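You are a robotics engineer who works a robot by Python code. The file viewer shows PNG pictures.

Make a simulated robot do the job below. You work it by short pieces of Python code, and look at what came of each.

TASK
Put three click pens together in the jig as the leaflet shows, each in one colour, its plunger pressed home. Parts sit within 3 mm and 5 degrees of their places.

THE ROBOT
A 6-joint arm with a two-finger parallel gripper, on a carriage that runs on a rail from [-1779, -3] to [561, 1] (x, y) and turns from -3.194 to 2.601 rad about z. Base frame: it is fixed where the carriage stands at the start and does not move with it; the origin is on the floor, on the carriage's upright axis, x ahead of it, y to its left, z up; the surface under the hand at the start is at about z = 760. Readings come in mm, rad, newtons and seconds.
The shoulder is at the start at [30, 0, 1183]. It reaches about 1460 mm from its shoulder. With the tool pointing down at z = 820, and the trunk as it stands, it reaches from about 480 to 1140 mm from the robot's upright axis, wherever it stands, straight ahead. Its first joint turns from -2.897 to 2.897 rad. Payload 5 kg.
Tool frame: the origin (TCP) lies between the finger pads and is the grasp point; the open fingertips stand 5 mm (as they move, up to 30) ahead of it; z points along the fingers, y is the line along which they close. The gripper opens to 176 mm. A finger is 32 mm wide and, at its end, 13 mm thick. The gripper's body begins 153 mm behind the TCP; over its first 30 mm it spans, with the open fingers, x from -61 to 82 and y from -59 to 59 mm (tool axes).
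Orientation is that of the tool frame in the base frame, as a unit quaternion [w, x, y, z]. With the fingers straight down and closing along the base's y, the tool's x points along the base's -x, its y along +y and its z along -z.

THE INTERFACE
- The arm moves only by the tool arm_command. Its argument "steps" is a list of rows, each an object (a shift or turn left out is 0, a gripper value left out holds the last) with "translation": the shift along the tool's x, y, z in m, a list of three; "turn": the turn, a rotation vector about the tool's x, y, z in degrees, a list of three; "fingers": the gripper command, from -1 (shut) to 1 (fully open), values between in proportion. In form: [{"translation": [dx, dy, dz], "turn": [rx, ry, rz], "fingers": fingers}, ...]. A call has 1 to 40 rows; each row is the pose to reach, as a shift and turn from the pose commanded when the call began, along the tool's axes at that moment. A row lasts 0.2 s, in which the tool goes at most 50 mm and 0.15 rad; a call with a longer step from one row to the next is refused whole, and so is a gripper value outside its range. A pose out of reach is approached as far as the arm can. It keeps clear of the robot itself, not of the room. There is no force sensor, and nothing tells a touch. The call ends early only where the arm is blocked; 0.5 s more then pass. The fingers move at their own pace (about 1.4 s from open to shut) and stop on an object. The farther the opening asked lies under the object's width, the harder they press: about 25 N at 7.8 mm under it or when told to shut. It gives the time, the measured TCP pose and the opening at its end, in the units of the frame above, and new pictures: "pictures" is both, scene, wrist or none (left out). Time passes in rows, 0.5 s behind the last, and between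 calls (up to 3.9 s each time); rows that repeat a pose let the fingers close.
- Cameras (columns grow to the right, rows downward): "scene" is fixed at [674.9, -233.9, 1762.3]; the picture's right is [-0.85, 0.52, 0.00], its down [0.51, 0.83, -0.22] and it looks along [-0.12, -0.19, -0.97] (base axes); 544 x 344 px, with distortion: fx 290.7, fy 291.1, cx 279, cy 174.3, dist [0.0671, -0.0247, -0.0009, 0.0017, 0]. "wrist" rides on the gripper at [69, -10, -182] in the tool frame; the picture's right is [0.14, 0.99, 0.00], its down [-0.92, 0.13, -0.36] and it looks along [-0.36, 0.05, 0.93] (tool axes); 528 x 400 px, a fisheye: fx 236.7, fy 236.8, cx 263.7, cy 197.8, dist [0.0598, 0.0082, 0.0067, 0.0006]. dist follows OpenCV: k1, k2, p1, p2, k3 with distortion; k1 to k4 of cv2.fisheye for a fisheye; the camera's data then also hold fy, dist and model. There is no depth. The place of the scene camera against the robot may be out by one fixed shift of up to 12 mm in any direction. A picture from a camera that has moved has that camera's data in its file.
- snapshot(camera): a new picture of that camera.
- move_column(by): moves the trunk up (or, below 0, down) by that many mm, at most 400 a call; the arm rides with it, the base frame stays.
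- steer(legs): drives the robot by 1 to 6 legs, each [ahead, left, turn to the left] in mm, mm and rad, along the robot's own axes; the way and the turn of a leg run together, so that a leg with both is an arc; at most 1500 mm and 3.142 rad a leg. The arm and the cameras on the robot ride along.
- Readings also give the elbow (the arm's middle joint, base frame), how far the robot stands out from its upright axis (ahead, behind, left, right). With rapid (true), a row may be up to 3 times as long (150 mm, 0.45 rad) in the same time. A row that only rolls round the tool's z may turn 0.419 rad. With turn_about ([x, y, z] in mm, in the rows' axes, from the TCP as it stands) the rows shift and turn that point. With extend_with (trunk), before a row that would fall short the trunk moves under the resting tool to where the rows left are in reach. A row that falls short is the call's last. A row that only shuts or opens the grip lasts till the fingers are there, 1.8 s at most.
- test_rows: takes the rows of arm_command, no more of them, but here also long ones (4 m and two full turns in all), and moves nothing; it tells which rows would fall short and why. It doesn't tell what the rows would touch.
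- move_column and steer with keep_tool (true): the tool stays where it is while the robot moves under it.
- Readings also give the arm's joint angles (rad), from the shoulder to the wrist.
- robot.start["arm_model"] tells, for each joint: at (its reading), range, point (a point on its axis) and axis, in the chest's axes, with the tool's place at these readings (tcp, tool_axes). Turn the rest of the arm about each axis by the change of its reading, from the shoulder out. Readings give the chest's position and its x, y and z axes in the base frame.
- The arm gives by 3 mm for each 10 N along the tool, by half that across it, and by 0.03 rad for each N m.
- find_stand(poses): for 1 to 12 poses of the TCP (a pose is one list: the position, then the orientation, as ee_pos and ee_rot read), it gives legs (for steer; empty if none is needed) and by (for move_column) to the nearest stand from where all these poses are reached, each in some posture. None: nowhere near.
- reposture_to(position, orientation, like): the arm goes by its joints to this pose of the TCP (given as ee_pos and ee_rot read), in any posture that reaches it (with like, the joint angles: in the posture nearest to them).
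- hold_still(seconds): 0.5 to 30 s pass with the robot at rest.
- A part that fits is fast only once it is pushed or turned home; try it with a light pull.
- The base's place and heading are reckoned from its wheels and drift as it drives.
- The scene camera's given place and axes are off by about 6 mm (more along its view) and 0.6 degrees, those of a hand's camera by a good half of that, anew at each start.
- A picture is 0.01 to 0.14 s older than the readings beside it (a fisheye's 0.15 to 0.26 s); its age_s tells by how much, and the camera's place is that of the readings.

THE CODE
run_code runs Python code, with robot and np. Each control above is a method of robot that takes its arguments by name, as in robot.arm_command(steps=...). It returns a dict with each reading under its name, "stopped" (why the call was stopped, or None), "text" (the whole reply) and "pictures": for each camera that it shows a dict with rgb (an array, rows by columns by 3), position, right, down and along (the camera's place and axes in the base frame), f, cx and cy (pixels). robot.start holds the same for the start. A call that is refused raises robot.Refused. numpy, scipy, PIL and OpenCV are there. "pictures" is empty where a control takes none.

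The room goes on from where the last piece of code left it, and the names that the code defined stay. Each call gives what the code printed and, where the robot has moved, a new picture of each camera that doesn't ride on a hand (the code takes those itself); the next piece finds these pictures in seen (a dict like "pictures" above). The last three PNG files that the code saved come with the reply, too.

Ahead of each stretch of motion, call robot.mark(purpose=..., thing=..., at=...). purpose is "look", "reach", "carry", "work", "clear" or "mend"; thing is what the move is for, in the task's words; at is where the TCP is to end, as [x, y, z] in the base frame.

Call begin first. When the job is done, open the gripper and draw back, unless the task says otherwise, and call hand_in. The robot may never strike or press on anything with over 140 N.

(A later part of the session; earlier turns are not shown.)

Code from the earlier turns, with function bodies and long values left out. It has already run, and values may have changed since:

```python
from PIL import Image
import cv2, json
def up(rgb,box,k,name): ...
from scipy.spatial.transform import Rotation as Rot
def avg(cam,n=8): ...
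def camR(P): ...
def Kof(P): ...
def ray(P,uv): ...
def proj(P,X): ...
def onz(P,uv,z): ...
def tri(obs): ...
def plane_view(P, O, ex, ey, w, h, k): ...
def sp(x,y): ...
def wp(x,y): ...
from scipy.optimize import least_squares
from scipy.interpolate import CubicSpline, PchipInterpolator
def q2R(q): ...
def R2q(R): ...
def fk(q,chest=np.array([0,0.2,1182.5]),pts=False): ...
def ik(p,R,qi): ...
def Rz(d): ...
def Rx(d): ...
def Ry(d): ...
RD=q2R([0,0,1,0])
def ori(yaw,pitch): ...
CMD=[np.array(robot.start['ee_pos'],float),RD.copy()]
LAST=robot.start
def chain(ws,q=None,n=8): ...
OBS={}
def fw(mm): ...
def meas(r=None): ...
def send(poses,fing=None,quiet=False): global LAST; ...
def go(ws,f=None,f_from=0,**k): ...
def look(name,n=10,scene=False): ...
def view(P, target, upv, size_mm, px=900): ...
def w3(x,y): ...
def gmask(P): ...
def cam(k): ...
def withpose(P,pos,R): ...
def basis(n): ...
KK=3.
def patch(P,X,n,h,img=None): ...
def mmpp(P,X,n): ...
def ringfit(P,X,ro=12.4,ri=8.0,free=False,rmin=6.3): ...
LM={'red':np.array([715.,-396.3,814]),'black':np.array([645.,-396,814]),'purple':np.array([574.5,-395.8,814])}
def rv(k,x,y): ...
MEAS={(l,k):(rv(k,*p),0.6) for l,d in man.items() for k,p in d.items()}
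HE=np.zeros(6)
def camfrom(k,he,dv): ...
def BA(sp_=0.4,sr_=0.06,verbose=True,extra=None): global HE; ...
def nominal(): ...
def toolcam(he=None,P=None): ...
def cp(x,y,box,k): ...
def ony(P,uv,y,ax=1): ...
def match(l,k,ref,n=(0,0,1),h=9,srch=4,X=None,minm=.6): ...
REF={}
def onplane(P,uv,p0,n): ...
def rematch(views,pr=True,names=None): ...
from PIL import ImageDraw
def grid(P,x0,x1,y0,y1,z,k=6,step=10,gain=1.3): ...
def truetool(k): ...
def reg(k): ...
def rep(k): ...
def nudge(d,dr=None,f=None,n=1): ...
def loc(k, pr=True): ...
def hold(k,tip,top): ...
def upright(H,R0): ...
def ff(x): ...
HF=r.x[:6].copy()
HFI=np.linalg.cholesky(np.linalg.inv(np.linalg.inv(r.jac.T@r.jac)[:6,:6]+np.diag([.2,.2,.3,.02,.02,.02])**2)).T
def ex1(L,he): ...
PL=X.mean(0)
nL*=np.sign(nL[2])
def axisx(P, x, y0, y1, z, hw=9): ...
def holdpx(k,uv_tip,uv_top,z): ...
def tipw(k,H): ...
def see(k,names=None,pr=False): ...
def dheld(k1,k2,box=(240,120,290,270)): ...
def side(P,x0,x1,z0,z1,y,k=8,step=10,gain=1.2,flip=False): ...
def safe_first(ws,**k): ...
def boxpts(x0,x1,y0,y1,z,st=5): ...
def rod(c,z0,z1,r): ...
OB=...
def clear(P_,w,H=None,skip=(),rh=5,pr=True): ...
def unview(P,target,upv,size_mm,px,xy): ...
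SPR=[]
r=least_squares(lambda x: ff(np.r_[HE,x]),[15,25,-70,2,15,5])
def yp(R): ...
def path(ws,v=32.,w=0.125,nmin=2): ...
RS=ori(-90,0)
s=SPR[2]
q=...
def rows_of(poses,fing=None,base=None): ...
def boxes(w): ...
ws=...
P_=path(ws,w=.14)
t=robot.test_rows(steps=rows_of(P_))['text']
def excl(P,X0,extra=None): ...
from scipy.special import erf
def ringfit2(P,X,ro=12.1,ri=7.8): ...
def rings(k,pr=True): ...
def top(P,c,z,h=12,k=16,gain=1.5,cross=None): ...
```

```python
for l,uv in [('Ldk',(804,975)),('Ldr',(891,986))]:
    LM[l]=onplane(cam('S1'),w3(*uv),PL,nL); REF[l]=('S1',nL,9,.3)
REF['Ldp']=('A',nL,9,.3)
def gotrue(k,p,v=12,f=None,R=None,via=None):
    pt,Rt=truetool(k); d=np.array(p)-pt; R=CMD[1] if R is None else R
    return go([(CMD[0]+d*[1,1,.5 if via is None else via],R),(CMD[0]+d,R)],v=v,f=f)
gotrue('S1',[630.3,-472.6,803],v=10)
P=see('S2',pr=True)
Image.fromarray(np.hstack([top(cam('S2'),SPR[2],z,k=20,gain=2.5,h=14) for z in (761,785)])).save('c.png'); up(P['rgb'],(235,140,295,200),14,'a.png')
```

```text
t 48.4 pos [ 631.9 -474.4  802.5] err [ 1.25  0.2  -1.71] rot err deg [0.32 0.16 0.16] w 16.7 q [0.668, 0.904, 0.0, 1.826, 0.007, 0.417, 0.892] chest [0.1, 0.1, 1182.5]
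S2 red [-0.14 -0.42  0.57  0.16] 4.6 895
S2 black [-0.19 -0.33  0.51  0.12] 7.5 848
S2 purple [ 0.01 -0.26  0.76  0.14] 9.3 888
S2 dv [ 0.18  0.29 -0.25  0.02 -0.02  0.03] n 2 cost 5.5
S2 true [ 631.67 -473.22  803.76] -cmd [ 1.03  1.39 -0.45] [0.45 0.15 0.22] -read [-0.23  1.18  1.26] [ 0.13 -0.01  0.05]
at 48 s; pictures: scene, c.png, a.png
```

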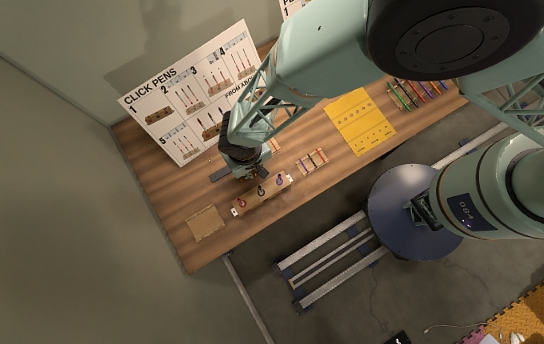

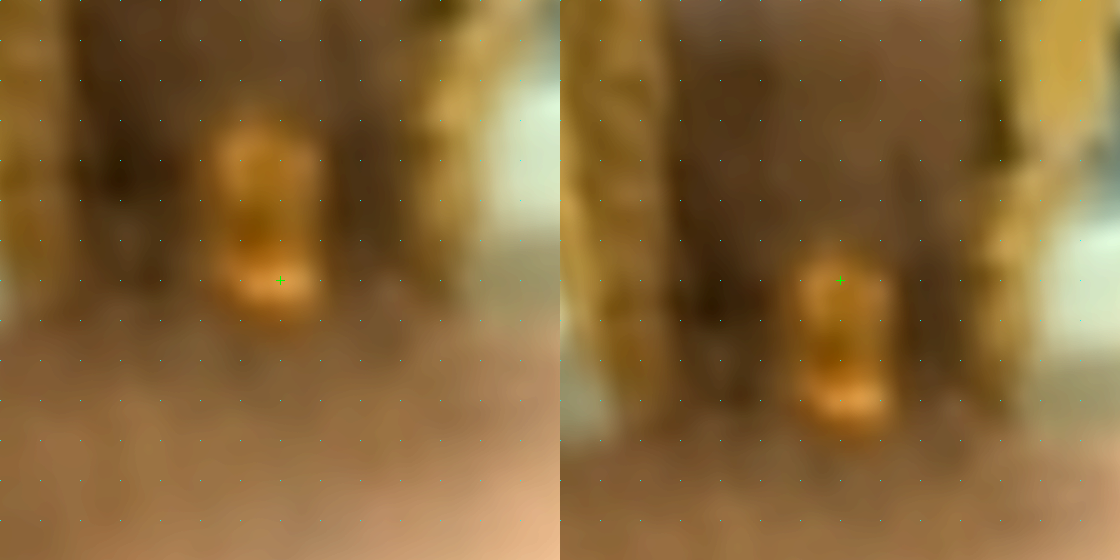

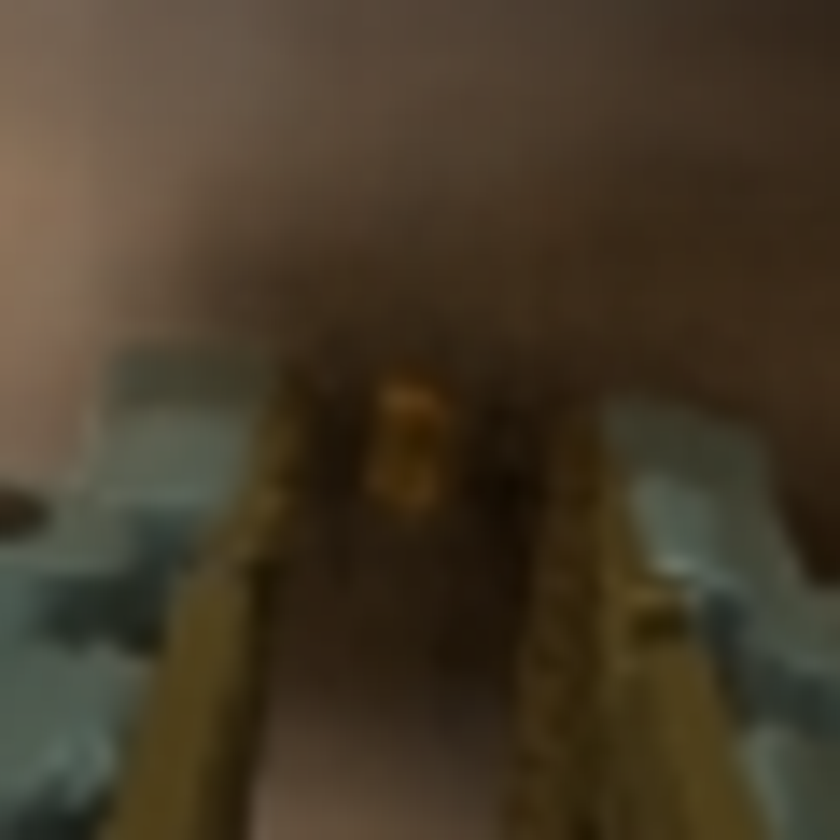

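```python
nudge([-1.3,0.2,-.3])
P=see('S3'); 
p,R=truetool('S3'); print(p)
if abs(p[0]-630.15)<.9:
    nudge([0,0,0],f=-1); P=see('S4')
Image.fromarray(np.hstack([top(cam(k),SPR[2],761,k=20,gain=2.5,h=14) for k in ('S3','S4') if k in OBS])).save('c.png'); up(P['rgb'],(235,140,295,200),14,'a.png')
```

```text
t 48.9 pos [ 629.9 -474.8  803.5] err [ 0.55 -0.4  -0.41] rot err deg [0.24 0.08 0.16] w 16.7 q [0.67, 0.902, 0.0, 1.831, 0.007, 0.414, 0.89] chest [-0.1, 0.1, 1182.5]
S3 dv [ 1.68  0.05 -1.02  0.03 -0.08  0.06] n 2 cost 20.6
S3 true [ 631.4  -473.61  803.7 ] -cmd [ 2.06  0.8  -0.2 ] [ 0.28 -0.    0.18] -read [1.5  1.19 0.2 ] [ 0.04 -0.08  0.02]
[ 631.4  -473.61  803.7 ]
at 49 s; pictures: scene, c.png, a.png
```

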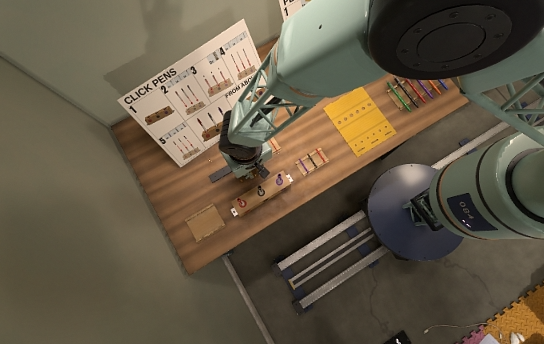

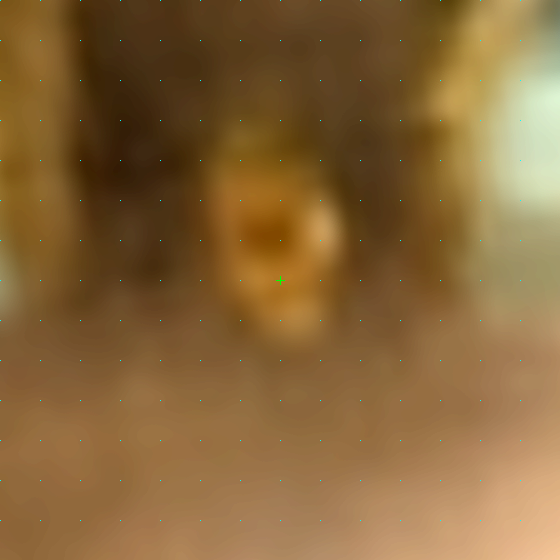

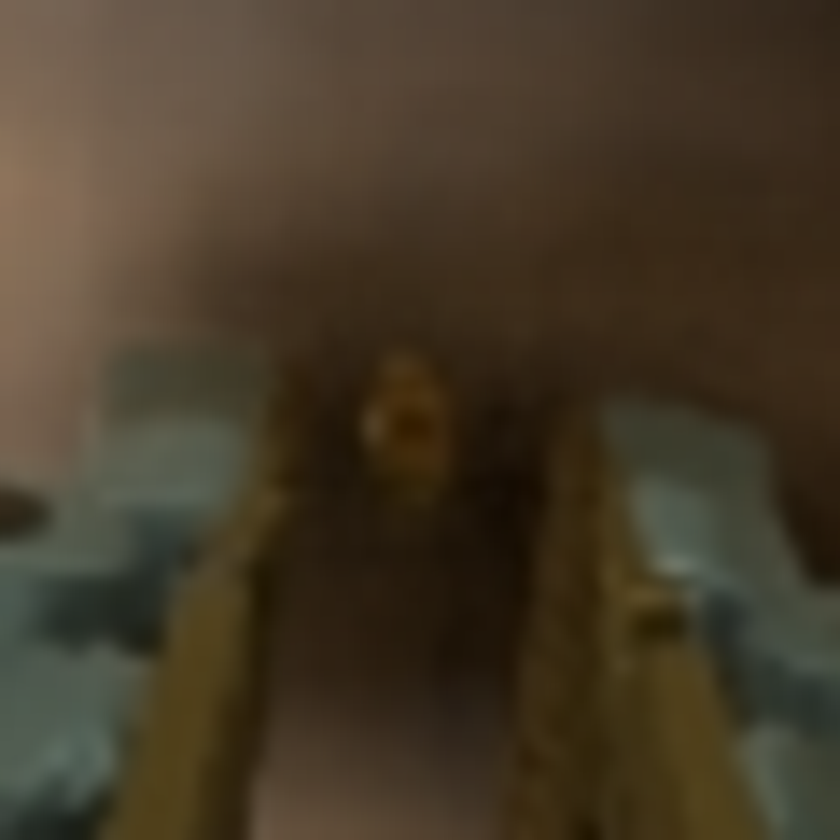

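```python
send([(CMD[0]+[-1.1,0.2,0],CMD[1])]*3,[None,None,-1])
P=see('S4',pr=True)
Image.fromarray(np.hstack([top(cam(k),SPR[2],761,k=20,gain=2.5,h=14) for k in ('S3','S4') if k in OBS])).save('c.png'); up(P['rgb'],(235,140,295,200),14,'a.png')
```

```text
t 50.1 pos [ 628.6 -474.6  803.7] err [ 0.35 -0.4  -0.21] rot err deg [0.24 0.08 0.16] w 4.6 q [0.67, 0.901, 0.0, 1.833, 0.007, 0.412, 0.89] chest [-0.0, 0.2, 1182.5]
S4 red [ 0.98 -0.5   0.57  0.27] 4.4 886
S4 black [ 0.36 -0.34  0.55  0.26] 7.6 838
S4 purple [-0.24 -0.23  0.75  0.32] 9.4 880
S4 dv [-0.23  0.18 -1.12  0.08  0.    0.07] n 2 cost 10.1
S4 true [ 629.06 -473.34  804.21] -cmd [0.81 0.86 0.3 ] [0.26 0.17 0.2 ] -read [0.46 1.26 0.51] [0.02 0.09 0.04]
at 50 s; pictures: scene, c.png, a.png
```

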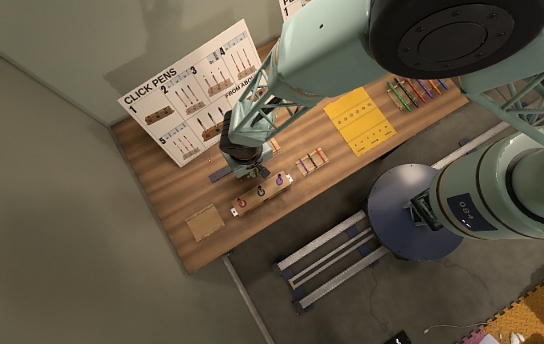

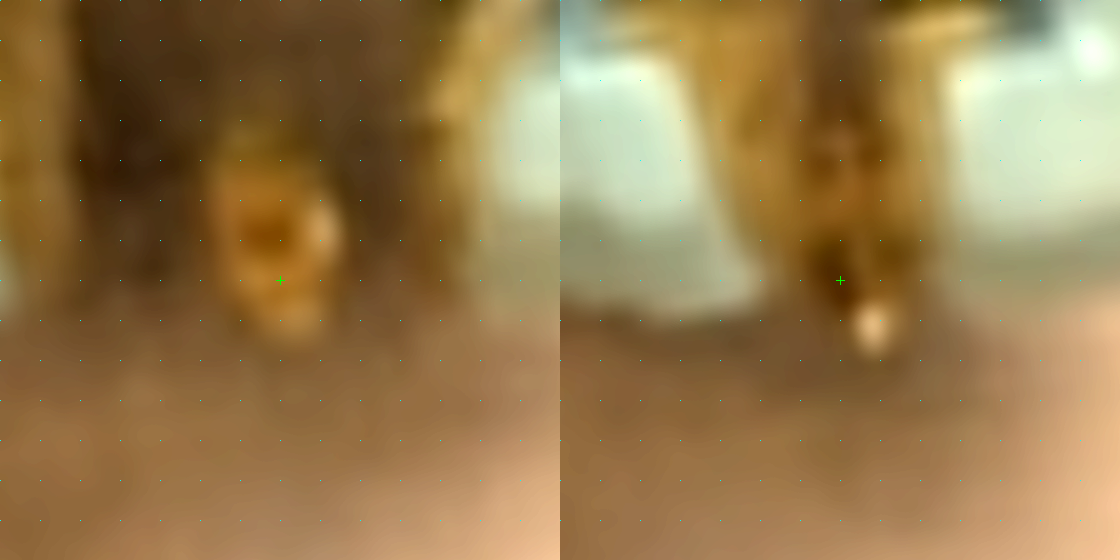

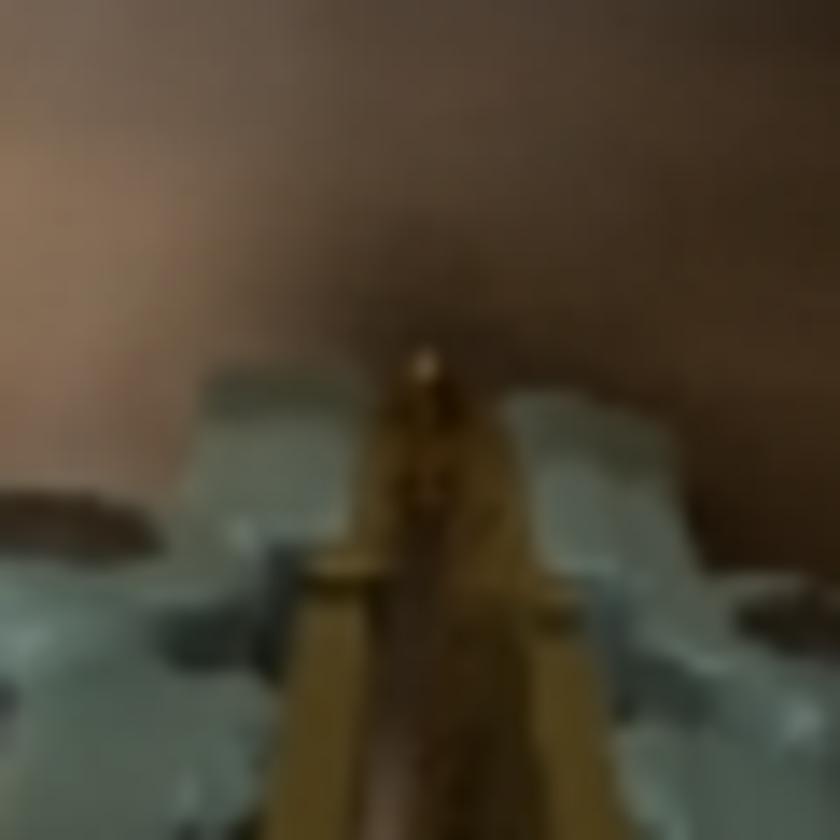

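```python
ZM=908.3
MO={'red':np.array([716.5,-393.9,ZM]),'black':np.array([646.3,-394.1,ZM]),'purple':np.array([576.9,-394.1,ZM])}
H=hold('S4',[629.1,-462.6,760.7],[629.1,-462.6,784.7])
pi_=MO['purple']+[0,0,7]-RS@H[0]+[-.5,-1,0]
ws=[(CMD[0]+[0,0,60],RS),([622,-462,935],RS),([590,-420,972],RS),(pi_+[0,0,6],RS,16),(pi_,RS,8)]
P_=path(ws,v=34); clear(P_,5,H,rh=2.5)
robot.mark(purpose='carry',thing='spring',at=[577,-405,942])
send(P_)
P=see('S5',pr=True); t,a=tipw('S5',H); print(t-MO['purple'],a)
up(P['rgb'],(0,0,528,400),3,'b.png'); up(P['rgb'],(240,140,290,190),18,'a.png')
```

```text
tip [10.54  0.21 43.56] top [10.65  0.14 19.56]
9 rows; clearances {'jig': (31.4, 0, 'box1'), 'table': (14.1, 0, 'held'), 'plate': (39.6, 0, 'box0'), 'black': (41.2, 4, 'box0'), 'purple': (6.0, 8, 'held'), 'sp1': (35.4, 0, 'box0'), 'sp2': (-1.5, 0, 'held'), 'refills': (14.5, 0, 'box0')}
t 52.3 pos [ 575.7 -405.7  958.8] err [-0.49 -0.06 -0.06] rot err deg [0.24 0.08 0.16] w 4.6 q [0.642, 0.625, 0.0, 2.019, 0.005, 0.503, 0.92] chest [0.2, 0.1, 1182.5]
S5 red [-0.1  -0.76  0.57  0.04] 2.8 751
S5 black [-0.34 -0.56  0.7   0.02] 4.2 732
S5 purple [-0.34 -0.41  0.72  0.01] 5.4 760
S5 dv [ 0.32  0.95  0.08 -0.1   0.02  0.12] n 11 cost 25.9
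S5 true [ 574.87 -406.06  959.64] -cmd [-1.32 -0.41  0.79] [0.23 0.15 0.26] -read [-0.83 -0.36  0.84] [-0.02  0.06  0.1 ]
[-1.98 -1.24  7.83] [ 0. -0. -1.]
at 52 s; pictures: scene, b.png, a.png
```

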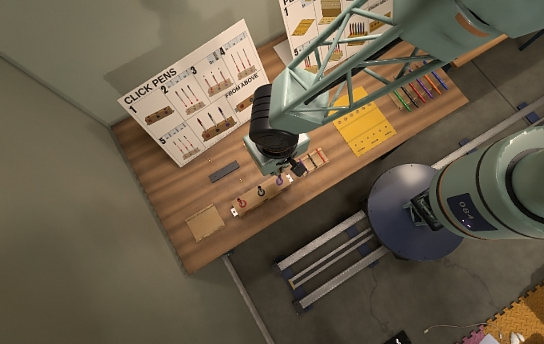

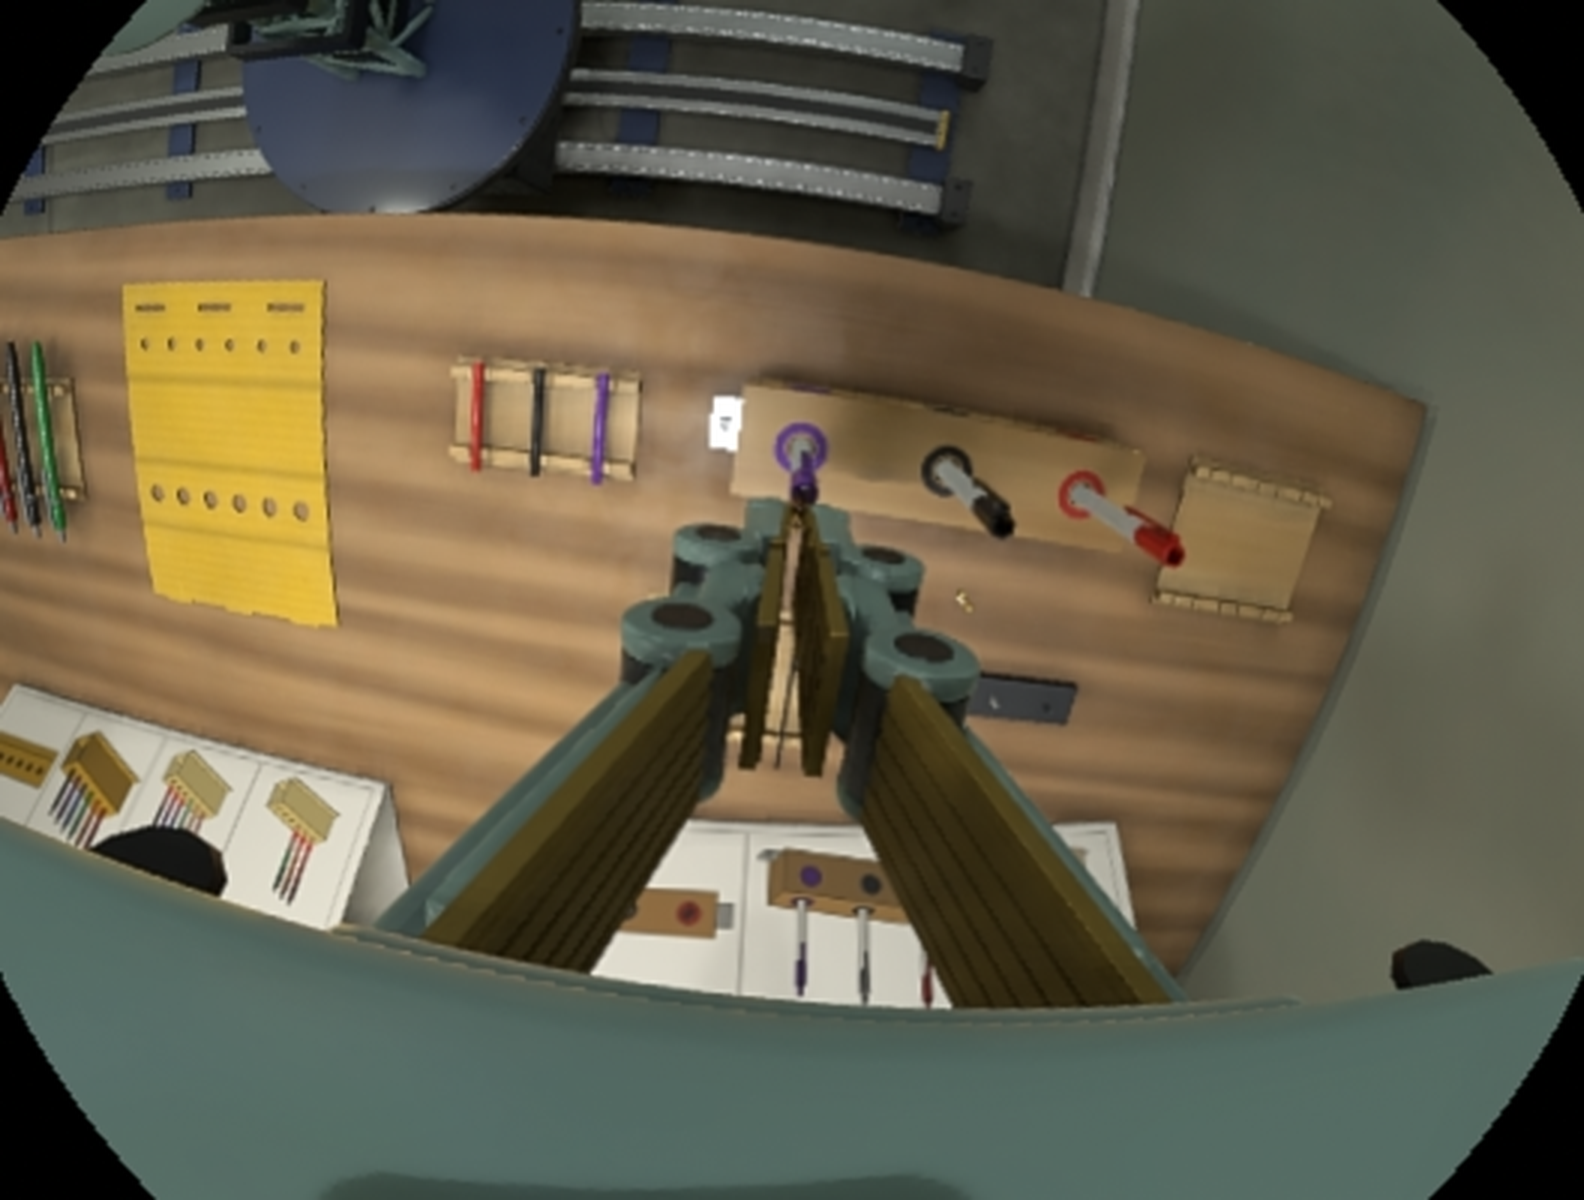

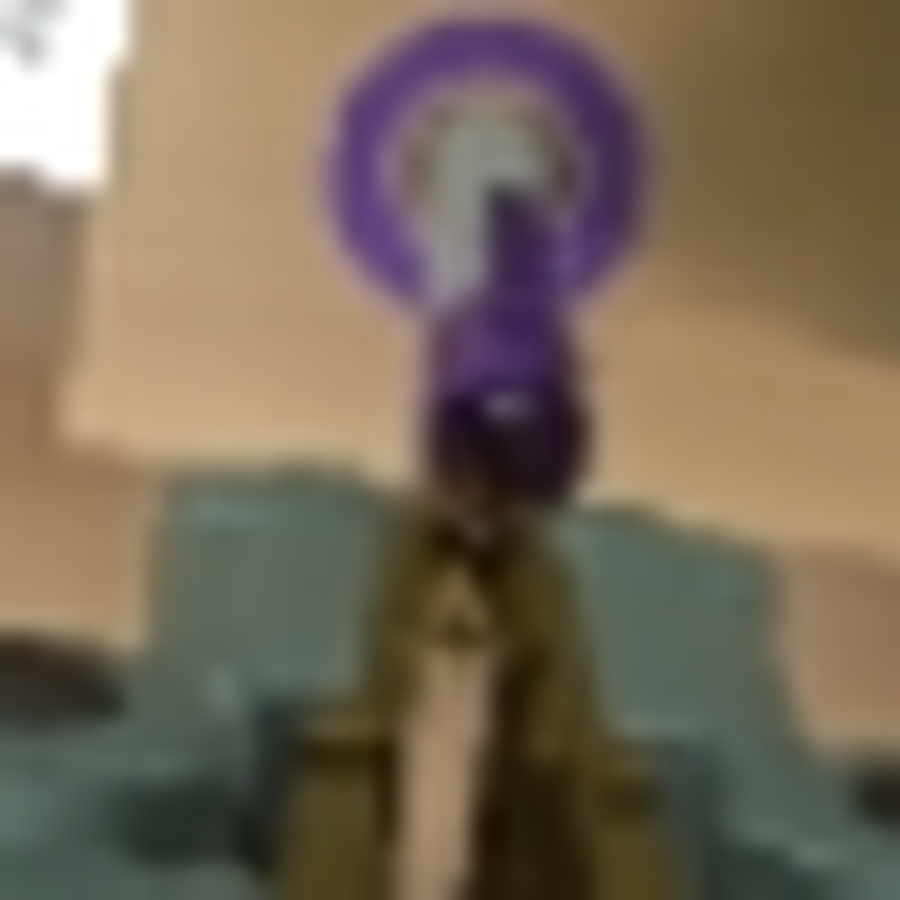

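```python
for k in ('S1','S2','S3','S4','S5'):
    for l in ('Ldp','Ldk','Ldr'):
        if k!=REF[l][0]:
            o=match(l,k,REF[l][0],nL,9)
            if o is not None and o[1]>.9: MEAS[(l,k)]=(o[0],.3)
for l in ('Ldk','Ldr'):
    MEAS[(l,'S1')]=(proj(cam('S1'),LM[l])[0],.3)
    for k in ('A','C','K5','P3','G3'):
        o=match(l,k,'S1',nL,9)
        if o is not None and o[1]>.9: MEAS[(l,k)]=(o[0],.3)
    print(l,[m[1] for m in MEAS if m[0]==l])
    if sum(m[0]==l for m in MEAS)<2: MEAS.pop((l,'S1'))
for k in ('P3','P4','P5','K4','K5','G3','K1','P1'): rings(k,pr=False)
sd=BA(.6,.14,extra=ex1,verbose=False); print(HE,toolcam()['position'])
for l in ('red','black','purple','ys1'): print(l,LM[l],sd[l])
for k in ('S1','S2','S3','S4','S5'): rep(k)
Image.fromarray(np.vstack([np.hstack([top(cam(k),MO[c],ZM,k=18,h=10) for c in ('red','black','purple')]) for k in ('S1','S2','S5')])).save('a.png')
Image.fromarray(np.hstack([top(cam(k),[629.1,-462.6],760.9,k=20,gain=2.5,h=12) for k in ('S2','S3','S4')])).save('c.png')
```

```text
Ldk ['S1']
Ldr ['S1']
[ 0.47  0.23  3.29 -0.3  -0.04  0.06] [  66.75   -8.95 -179.36]
red [ 716.41 -394.22  812.28] [0.22 0.23 0.29]
black [ 646.47 -394.22  812.21] [0.22 0.23 0.3 ]
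purple [ 576.7  -394.35  812.22] [0.25 0.25 0.29]
ys1 [ 271.21 -373.7   761.96] [0.56 0.46 0.4 ]
S1 true [ 629.22 -471.23  829.22] -cmd [-0.88  1.65 -0.78] [0.32 0.08 0.25] -read [-0.68 -0.13  0.22] [ 0.07 -0.01  0.09]
S2 true [ 631.16 -473.62  804.57] -cmd [0.51 0.99 0.36] [0.43 0.15 0.17] -read [-0.74  0.78  2.07] [ 0.11 -0.01  0.01]
S3 true [ 631.   -473.98  804.26] -cmd [1.65 0.43 0.35] [ 0.22 -0.01  0.13] -read [1.1  0.82 0.76] [-0.02 -0.09 -0.03]
S4 true [ 628.56 -473.74  805.11] -cmd [0.32 0.46 1.21] [0.18 0.26 0.16] -read [-0.04  0.86  1.41] [-0.06  0.18 -0.  ]
S5 true [ 574.42 -406.24  960.04] -cmd [-1.78 -0.59  1.18] [0.29 0.19 0.2 ] -read [-1.28 -0.54  1.24] [0.04 0.11 0.04]
at 52 s; pictures: a.png, c.png
```

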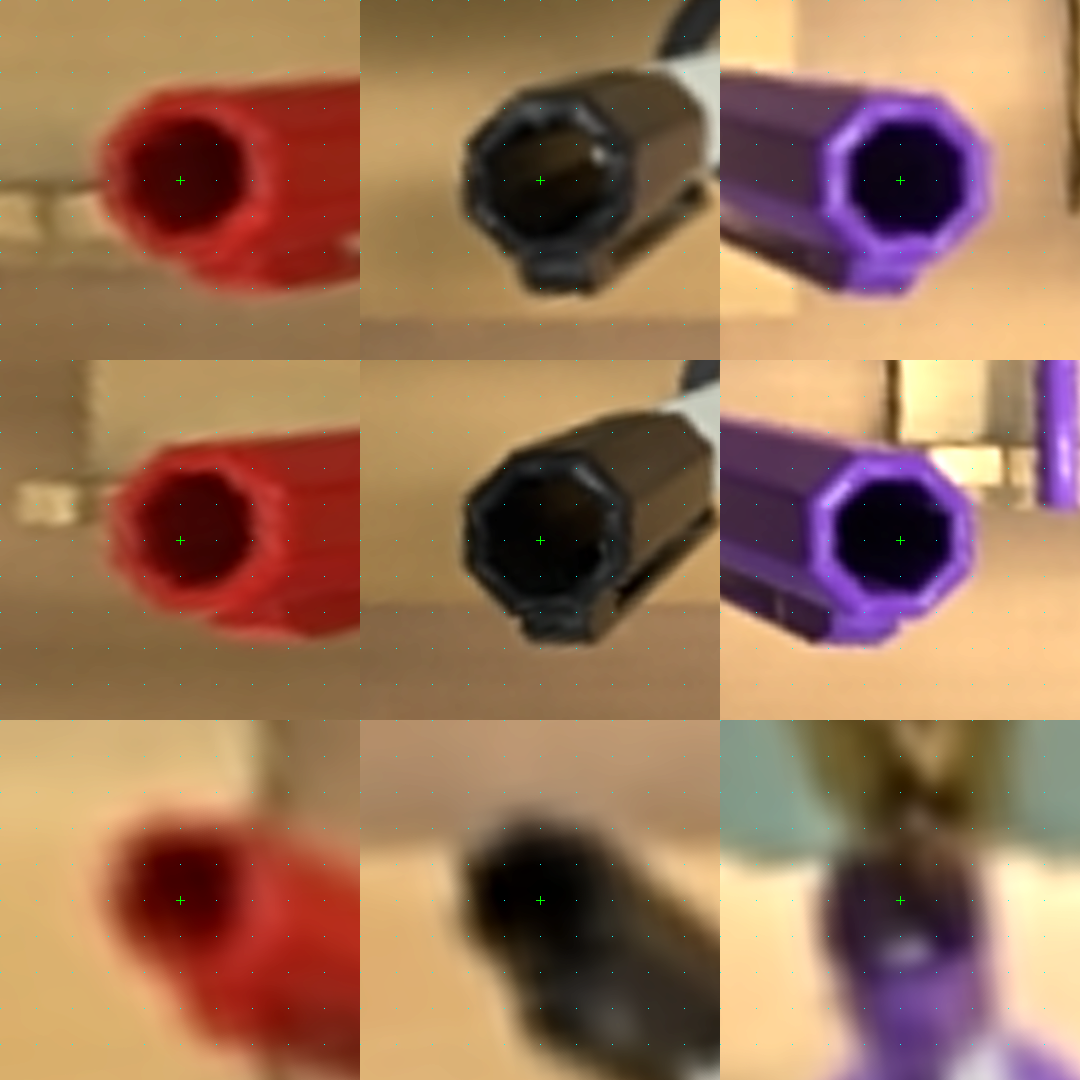

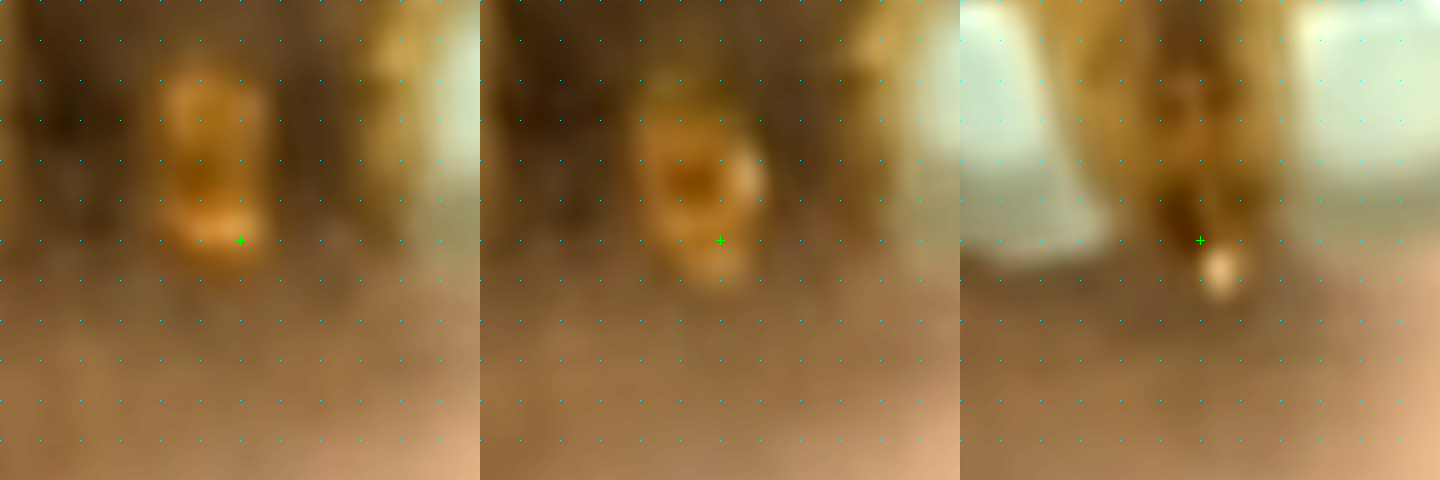

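```python
from scipy.ndimage import map_coordinates
from scipy.spatial import ConvexHull
def prism(c,z0,z1,r=4.95,n=8,ph=np.pi/8): return np.array([[c[0]+r*np.cos(a),c[1]+r*np.sin(a),z] for z in (z0,z1) for a in np.arange(n)*2*np.pi/n+ph])
def hullpx(P,X):
    p=proj(P,X); return p[ConvexHull(p).vertices]
def inside(poly,p,m=0): return cv2.pointPolygonTest(poly.astype(np.float32),(float(p[0]),float(p[1])),True)>-m
def edgepts(P,poly,others=(),step=.8,L=2.6,usemask=True,mincon=22):
    img=P['rgb'].astype(float); out=[]; cen=poly.mean(0)
    if 'mask' not in P: P['mask']=gmask(P)
    for i in range(len(poly)):
        a,b=poly[i],poly[(i+1)%len(poly)]; l=np.linalg.norm(b-a)
        if l<.3: continue
        n=np.array([(b-a)[1],-(b-a)[0]])/l; n*=np.sign(n@(a-cen))
        m=max(1,int(l/step))
        for s in (np.arange(m)+.5)/m:
            p=a+(b-a)*s; e=p+n*L
            if not(3<p[0]<524 and 3<p[1]<396) or any(inside(o,p,1.2) or inside(o,e,.5) for o in others): continue
            if usemask and not(P['mask'][int(p[1]),int(p[0])] and P['mask'][int(e[1]),int(e[0])]): continue
            t=np.linspace(-L*.75,L,31); q=p+t[:,None]*n; pr=np.stack([map_coordinates(img[...,ch],[q[:,1],q[:,0]],order=1) for ch in range(3)],1)
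            ci,co=pr[:4].mean(0),pr[-5:].mean(0); d=co-ci
            if np.linalg.norm(d)<mincon: continue
            f=(pr-ci)@d/(d@d); j=np.where((f[:-1]<.5)&(f[1:]>=.5))[0]
            if len(j)!=1: continue
            j=j[0]; out.append((p,n,t[j]+(t[1]-t[0])*(.5-f[j])/(f[j+1]-f[j])))
    return out
def capfit(P,c,X=None,held=None,pr=False,**k):
    X=(MO[c] if X is None else X).copy(); sh=np.zeros(2); b=0
    for it in range(4):
        cap=hullpx(P,prism(X,X[2]-22,X[2]))+sh
        others=[hullpx(P,np.array([[X[0]+dx,X[1]+dy,z] for dx in(-2.3,2.3) for dy in (3.5,7.5) for z in (860,X[2]-1.5)]))+sh,hullpx(P,prism(X,812,X[2]-22.5))+sh]
        mo=hullpx(P,prism(X,X[2]-14,X[2],r=5.6))+sh
        E=[e for e in edgepts(P,cap,others[:1]+([held] if held is not None else []),**k) if inside(mo,e[0]) and not inside(others[1],e[0]+e[1]*1.5)]
        if len(E)<8: return None
        N=np.array([e[1] for e in E]); d=np.array([e[2] for e in E])
        r=least_squares(lambda x: np.r_[(N@x[:2]+x[2]-d)/.3,x[2]/.12,(x[:2]+sh)/3],np.zeros(3),loss='soft_l1'); sh=sh+r.x[:2]; b=r.x[2]
    sdv=np.sqrt(np.diag(np.linalg.inv(r.jac.T@r.jac)))
    uv=proj(P,X)[0]+sh
    if pr: print(c,'n',len(E),'shift px',sh,'bias',round(b,2),'sd',sdv[:2],'rms',np.sqrt(np.mean(r.fun[:len(E)]**2)).round(2),'-> on z',onz(P,uv,X[2])[0])
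    return uv,sdv[:2],len(E)
for k in ('S1','S2','S3','S4','S5','P3','P5','K5','G3'):
    for c in MO:
        if k in('K5',) and c=='purple' or k=='G3' and c!='red' or k=='P3' and c=='purple' or k=='S5' and c=='purple': continue
        print(k,end=' '); o=capfit(cam(k),c,pr=True)
        if o is not None and o[1].max()<.25: MEAS[('M'+c,k)]=(o[0],.2)
        elif o is None: print()
for c in MO: LM['M'+c]=MO[c].copy()
sd=BA(.6,.14,extra=ex1,verbose=False); print(HE,toolcam()['position'])
for l in ('red','black','purple','Mred','Mblack','Mpurple','ys1'): print(l,LM[l],sd[l])
for (l,k),v in MEAS.items():
    if l[0]=='M': print(l,k,proj(cam(k),LM[l])[0]-v[0],end=' | ')
print()
for k in ('S1','S2','S3','S4','S5'): rep(k)
```

```text
S1 red n 53 shift px [-0.9   0.41] bias -0.09 sd [0.14 0.14] rms 0.54 -> on z [ 715.96 -394.25  908.3 ]
S1 black n 50 shift px [-1.01  0.12] bias 0.22 sd [0.17 0.12] rms 0.56 -> on z [ 645.88 -394.24  908.3 ]
S1 purple n 54 shift px [-0.87 -0.04] bias -0.08 sd [0.15 0.08] rms 0.63 -> on z [ 576.5 -394.1  908.3]
S2 red n 67 shift px [-1.9   0.64] bias 0.0 sd [0.11 0.11] rms 0.7 -> on z [ 715.4  -394.47  908.3 ]
S2 black n 59 shift px [-1.13  0.83] bias 0.01 sd [0.13 0.08] rms 0.33 -> on z [ 645.98 -394.45  908.3 ]
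S2 purple n 70 shift px [0.81 0.52] bias -0.26 sd [0.19 0.09] rms 1.38 -> on z [ 577.23 -394.28  908.3 ]
S3 red n 67 shift px [-0.8   0.58] bias -0.09 sd [0.12 0.13] rms 0.87 -> on z [ 716.09 -394.26  908.3 ]
S3 black n 62 shift px [-1.13  0.02] bias 0.13 sd [0.16 0.1 ] rms 0.44 -> on z [ 645.93 -394.19  908.3 ]
S3 purple n 73 shift px [-0.89 -0.33] bias -0.21 sd [0.17 0.08] rms 1.35 -> on z [ 576.55 -393.99  908.3 ]
S4 red n 66 shift px [-0.97  0.7 ] bias -0.05 sd [0.12 0.13] rms 0.79 -> on z [ 716.   -394.34  908.3 ]
S4 black n 63 shift px [0.64 0.33] bias 0.07 sd [0.14 0.09] rms 0.34 -> on z [ 646.53 -394.16  908.3 ]
S4 purple n 71 shift px [-0.82 -0.49] bias -0.22 sd [0.18 0.09] rms 0.96 -> on z [ 576.57 -393.93  908.3 ]
S5 red n 23 shift px [-0.57 -0.19] bias -0.14 sd [0.13 0.22] rms 0.54 -> on z [ 715.7 -393.8  908.3]
S5 black n 24 shift px [-0.15 -0.26] bias -0.17 sd [0.1  0.19] rms 0.38 -> on z [ 646.07 -393.86  908.3 ]
P3 red n 31 shift px [0.85 1.4 ] bias 0.0 sd [0.09 0.14] rms 0.38 -> on z [ 712.81 -389.57  908.3 ]
P3 black n 34 shift px [-0.5  1.6] bias -0.4 sd [0.09 0.14] rms 0.5 -> on z [ 645.17 -388.97  908.3 ]
P5 red n 31 shift px [0.48 0.75] bias -0.06 sd [0.13 0.15] rms 0.34 -> on z [ 711.18 -386.53  908.3 ]
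P5 black n 34 shift px [0.08 0.64] bias -0.08 sd [0.11 0.14] rms 0.42 -> on z [ 644.37 -388.07  908.3 ]
P5 purple n 54 shift px [ 1.03 -1.23] bias -0.03 sd [0.06 0.17] rms 1.38 -> on z [ 575.57 -408.19  908.3 ]
K5 red n 33 shift px [0.42 0.16] bias -0.13 sd [0.23 0.21] rms 0.64 -> on z [ 715.67 -392.47  908.3 ]
K5 black n 55 shift px [-1.28  0.02] bias -0.02 sd [0.06 0.11] rms 1.6 -> on z [ 647.43 -391.84  908.3 ]
G3 red n 56 shift px [0.62 0.58] bias -0.07 sd [0.05 0.12] rms 0.45 -> on z [ 716.14 -389.12  908.3 ]
[ 0.53  0.28  3.26 -0.29 -0.05  0.06] [  66.72   -8.88 -179.41]
red [ 716.42 -394.23  812.38] [0.23 0.23 0.28]
black [ 646.47 -394.23  812.26] [0.22 0.23 0.29]
purple [ 576.82 -394.39  812.31] [0.25 0.25 0.29]
Mred [ 716.2  -394.27  908.01] [0.24 0.24 0.33]
Mblack [ 646.34 -394.16  907.81] [0.2  0.24 0.33]
Mpurple [ 577.22 -394.22  909.21] [0.27 0.26 0.35]
ys1 [ 271.34 -373.77  761.96] [0.55 0.45 0.4 ]
Mred S1 [-0.1   0.02] | Mblack S1 [ 0.16 -0.06] | Mpurple S1 [0.01 0.02] | Mred S2 [-0.22 -0.06] | Mblack S2 [ 0.14 -0.  ] | Mpurple S2 [-0.18 -0.02] | Mred S3 [-0.32 -0.1 ] | Mblack S3 [0.16 0.05] | Mpurple S3 [-0.13 -0.  ] | Mred S4 [0.21 0.01] | Mblack S4 [-0.2   0.02] | Mpurple S4 [ 0.12 -0.  ] | Mred S5 [0.07 0.21] | Mblack S5 [-0.01  0.02] | Mred P3 [-0.27 -0.24] | Mblack P3 [ 0.12 -0.01] | Mred P5 [ 0.08 -0.41] | Mblack P5 [ 0.08 -0.02] | Mpurple P5 [-0.92  0.18] | Mred K5 [-0.22 -0.03] | Mblack K5 [0.78 0.3 ] | Mred G3 [-0.12 -0.05] | 
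S1 true [ 629.36 -471.2   829.06] -cmd [-0.73  1.68 -0.94] [0.32 0.18 0.26] -read [-0.54 -0.1   0.06] [0.07 0.09 0.1 ]
S2 true [ 630.92 -473.63  805.28] -cmd [0.27 0.98 1.07] [0.37 0.24 0.16] -read [-0.98  0.77  2.78] [0.04 0.07 0.  ]
S3 true [ 631.04 -473.97  804.17] -cmd [1.69 0.43 0.26] [0.24 0.08 0.16] -read [1.14 0.83 0.67] [-0.01  0.   -0.  ]
S4 true [ 628.68 -473.72  804.71] -cmd [0.43 0.49 0.81] [0.19 0.07 0.17] -read [0.08 0.88 1.01] [-0.05 -0.01  0.01]
S5 true [ 574.45 -406.37  960.08] -cmd [-1.74 -0.73  1.22] [0.32 0.16 0.2 ] -read [-1.25 -0.67  1.28] [0.07 0.08 0.04]
at 52 s; pictures: none, as the robot has not moved
```

```python
for m in [('Mpurple','P5'),('Mblack','K5')]: MEAS.pop(m)
def ex1(L,he):
    X=np.array([L[l] for l in L if l[0]=='L']); c=X.mean(0); n=np.linalg.svd(X-c)[2][2]; n*=np.sign(n[2]); z=np.array([L['M'+c_][2] for c_ in MO])
    return np.r_[HFI@(he-HF),(X-c)@n/.15,(z-z.mean())/.1]
sd=BA(.6,.14,extra=ex1,verbose=False)
for c in MO: MO[c]=LM['M'+c].copy()
print(MO,HE); ZM=np.mean([m[2] for m in MO.values()])
def heldpoly(P,H,r):
    T=toolcam(P=P); d=(H[0]-H[1])/np.linalg.norm(H[0]-H[1]); ex,ey=basis(d)
    return hullpx(T,[e+r*(ex*np.cos(a)+ey*np.sin(a)) for e in H for a in np.arange(12)*np.pi/6])
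def see(k,names=None,pr=False,H=None,rh=2.6,caps=True,n=10):
    P=look(k,n); reg(k); 
    for it in range(2):
        rings(k,pr=pr and it==1)
        for l in (names if names is not None else [l for l in REF if l[0]=='L' or l[:2] in('pl','ys','yb','sl')]):
            if not any(m[0]==l for m in MEAS) or it==1: continue
            ref,n_,h,s=REF[l]
            o=match(l,k,ref,nL if l[0]=='L' else n_,h,srch=5)
            if o is not None and o[1]>.9: MEAS[(l,k)]=(o[0],s)
        if it==1 and caps:
            for c in MO:
                if caps is not True and c not in caps: continue
                o=capfit(cam(k),c,held=None if H is None else heldpoly(P,H,rh),pr=pr)
                if o is not None and o[1].max()<.25 and np.abs(o[0]-proj(cam(k),MO[c])[0]).max()<3: MEAS[('M'+c,k)]=(o[0],.25)
        loc(k,pr=it==1)
    return P
def overlay(k,c,H,r,h=22,z=18,gain=1.5):
    P=cam(k); p,R=truetool(k); u=np.round(proj(P,MO[c])[0]).astype(int); box=(u[0]-h,u[1]-h,u[0]+h,u[1]+h)
    im=Image.fromarray(np.clip(P['rgb']*gain,0,255).astype(np.uint8)).crop(box).resize((2*h*z,2*h*z),Image.BICUBIC); raw=np.array(im); d=ImageDraw.Draw(im)
    def circ(X,n,rr,colr):
        ex,ey=basis(n); q=(proj(P,[X+rr*(ex*np.cos(a)+ey*np.sin(a)) for a in np.linspace(0,2*np.pi,40)])-box[:2]+.5)*z; d.line([tuple(x) for x in q],fill=colr)
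    circ(MO[c],[0,0,1],4.7,(0,255,0)); circ(MO[c],[0,0,1],3.25,(0,255,0))
    if H is not None:
        for e in H: circ(p+R@e,R@(H[0]-H[1]),r,(0,255,255))
    return np.hstack([raw,np.array(im)])
p4=truetool('S4')[0]
H=hold('S4',[p4[0],-462.55,761.2],[p4[0],-462.55,785.2]); t,a=tipw('S5',H); print(t-MO['purple'])
Image.fromarray(overlay('S5','purple',H,2.4)).save('b.png')
d=MO['purple']+[0,0,3]-t
go([(CMD[0]+d,CMD[1])],v=4)
P=see('S6',H=H,caps=('red','black')); t,a=tipw('S6',H); print(t-MO['purple']); Image.fromarray(overlay('S6','purple',H,2.4)).save('a.png')
```

```text
{'red': array([ 716.15, -394.26,  907.92]), 'black': array([ 646.24, -394.2 ,  907.88]), 'purple': array([ 576.7 , -394.03,  907.89])} [ 0.5   0.19  3.37 -0.31 -0.03  0.06]
tip [11.05  0.06 43.43] top [11.13  0.05 19.43]
[-2.4  -1.05  8.9 ]
t 53.1 pos [ 578.6 -405.1  953.1] err [ 0.01 -0.51  0.15] rot err deg [0.24 0.08 0.16] w 4.6 q [0.637, 0.634, 0.0, 2.018, 0.005, 0.492, 0.925] chest [-0.1, 0.2, 1182.5]
S6 dv [-0.34 -0.78 -0.78  0.06  0.13  0.01] n 13 cost 26.3
S6 true [ 578.27 -404.48  952.95] -cmd [-0.32  0.11 -0.01] [0.26 0.17 0.2 ] -read [-0.33  0.62 -0.15] [0.02 0.09 0.04]
[1.46 0.8  1.68]
at 53 s; pictures: scene, b.png, a.png
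```

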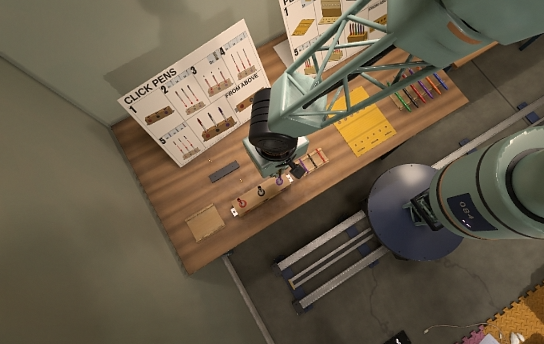

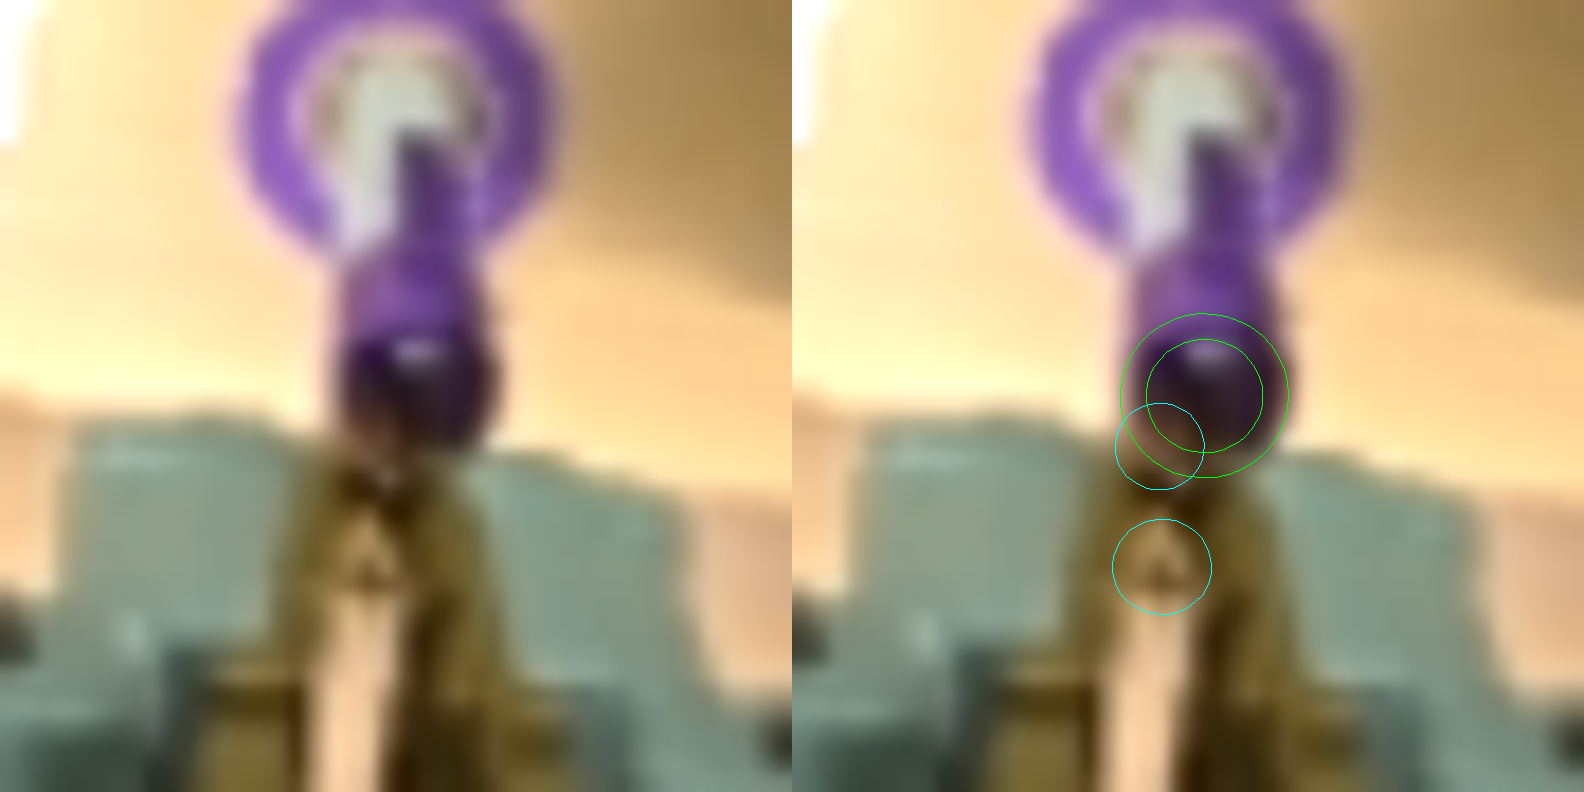

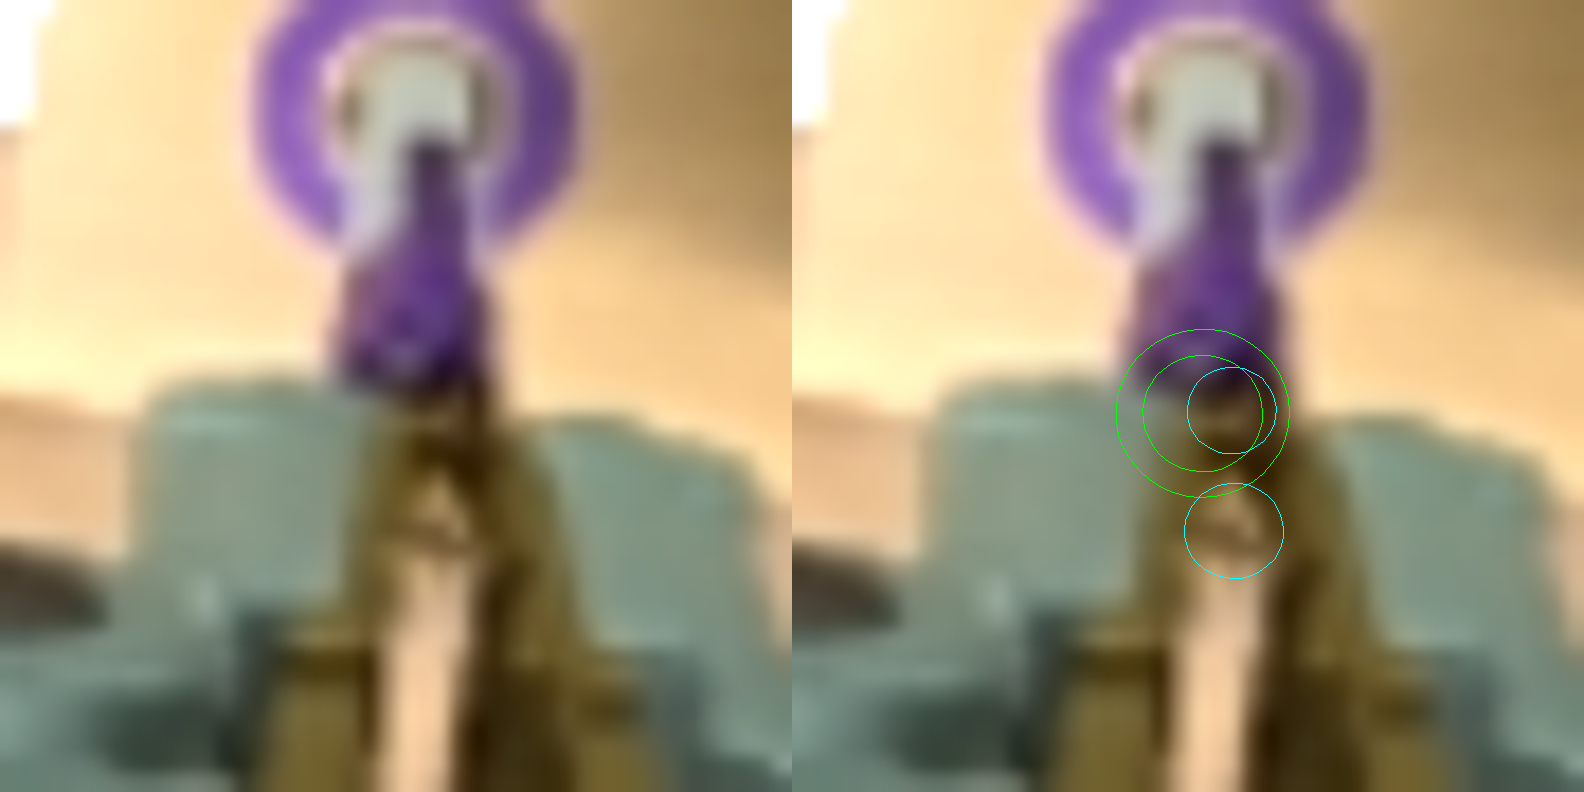

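```python
H=(H[0]+[.4,0,0],H[1]+[.4,0,0])
nudge([-1.8,-1.7,0],n=2)
P=see('S7',H=H,caps=('red','black')); t,a=tipw('S7',H); print(t-MO['purple']); Image.fromarray(overlay('S7','purple',H,2.4)).save('a.png')
```

```text
t 53.6 pos [ 576.1 -405.9  953.6] err [-0.69  0.39  0.65] rot err deg [0.32 0.   0.16] w 4.6 q [0.641, 0.634, 0.0, 2.018, 0.009, 0.494, 0.92] chest [-0.1, 0.1, 1182.5]
S7 dv [ 0.38  0.39  0.34  0.03 -0.08  0.07] n 13 cost 21.4
S7 true [ 577.51 -404.88  953.21] -cmd [0.72 1.41 0.25] [ 0.34 -0.02  0.22] -read [ 1.41  1.02 -0.39] [ 0.01 -0.02  0.06]
[0.84 0.85 1.95]
at 54 s; pictures: scene, a.png
```

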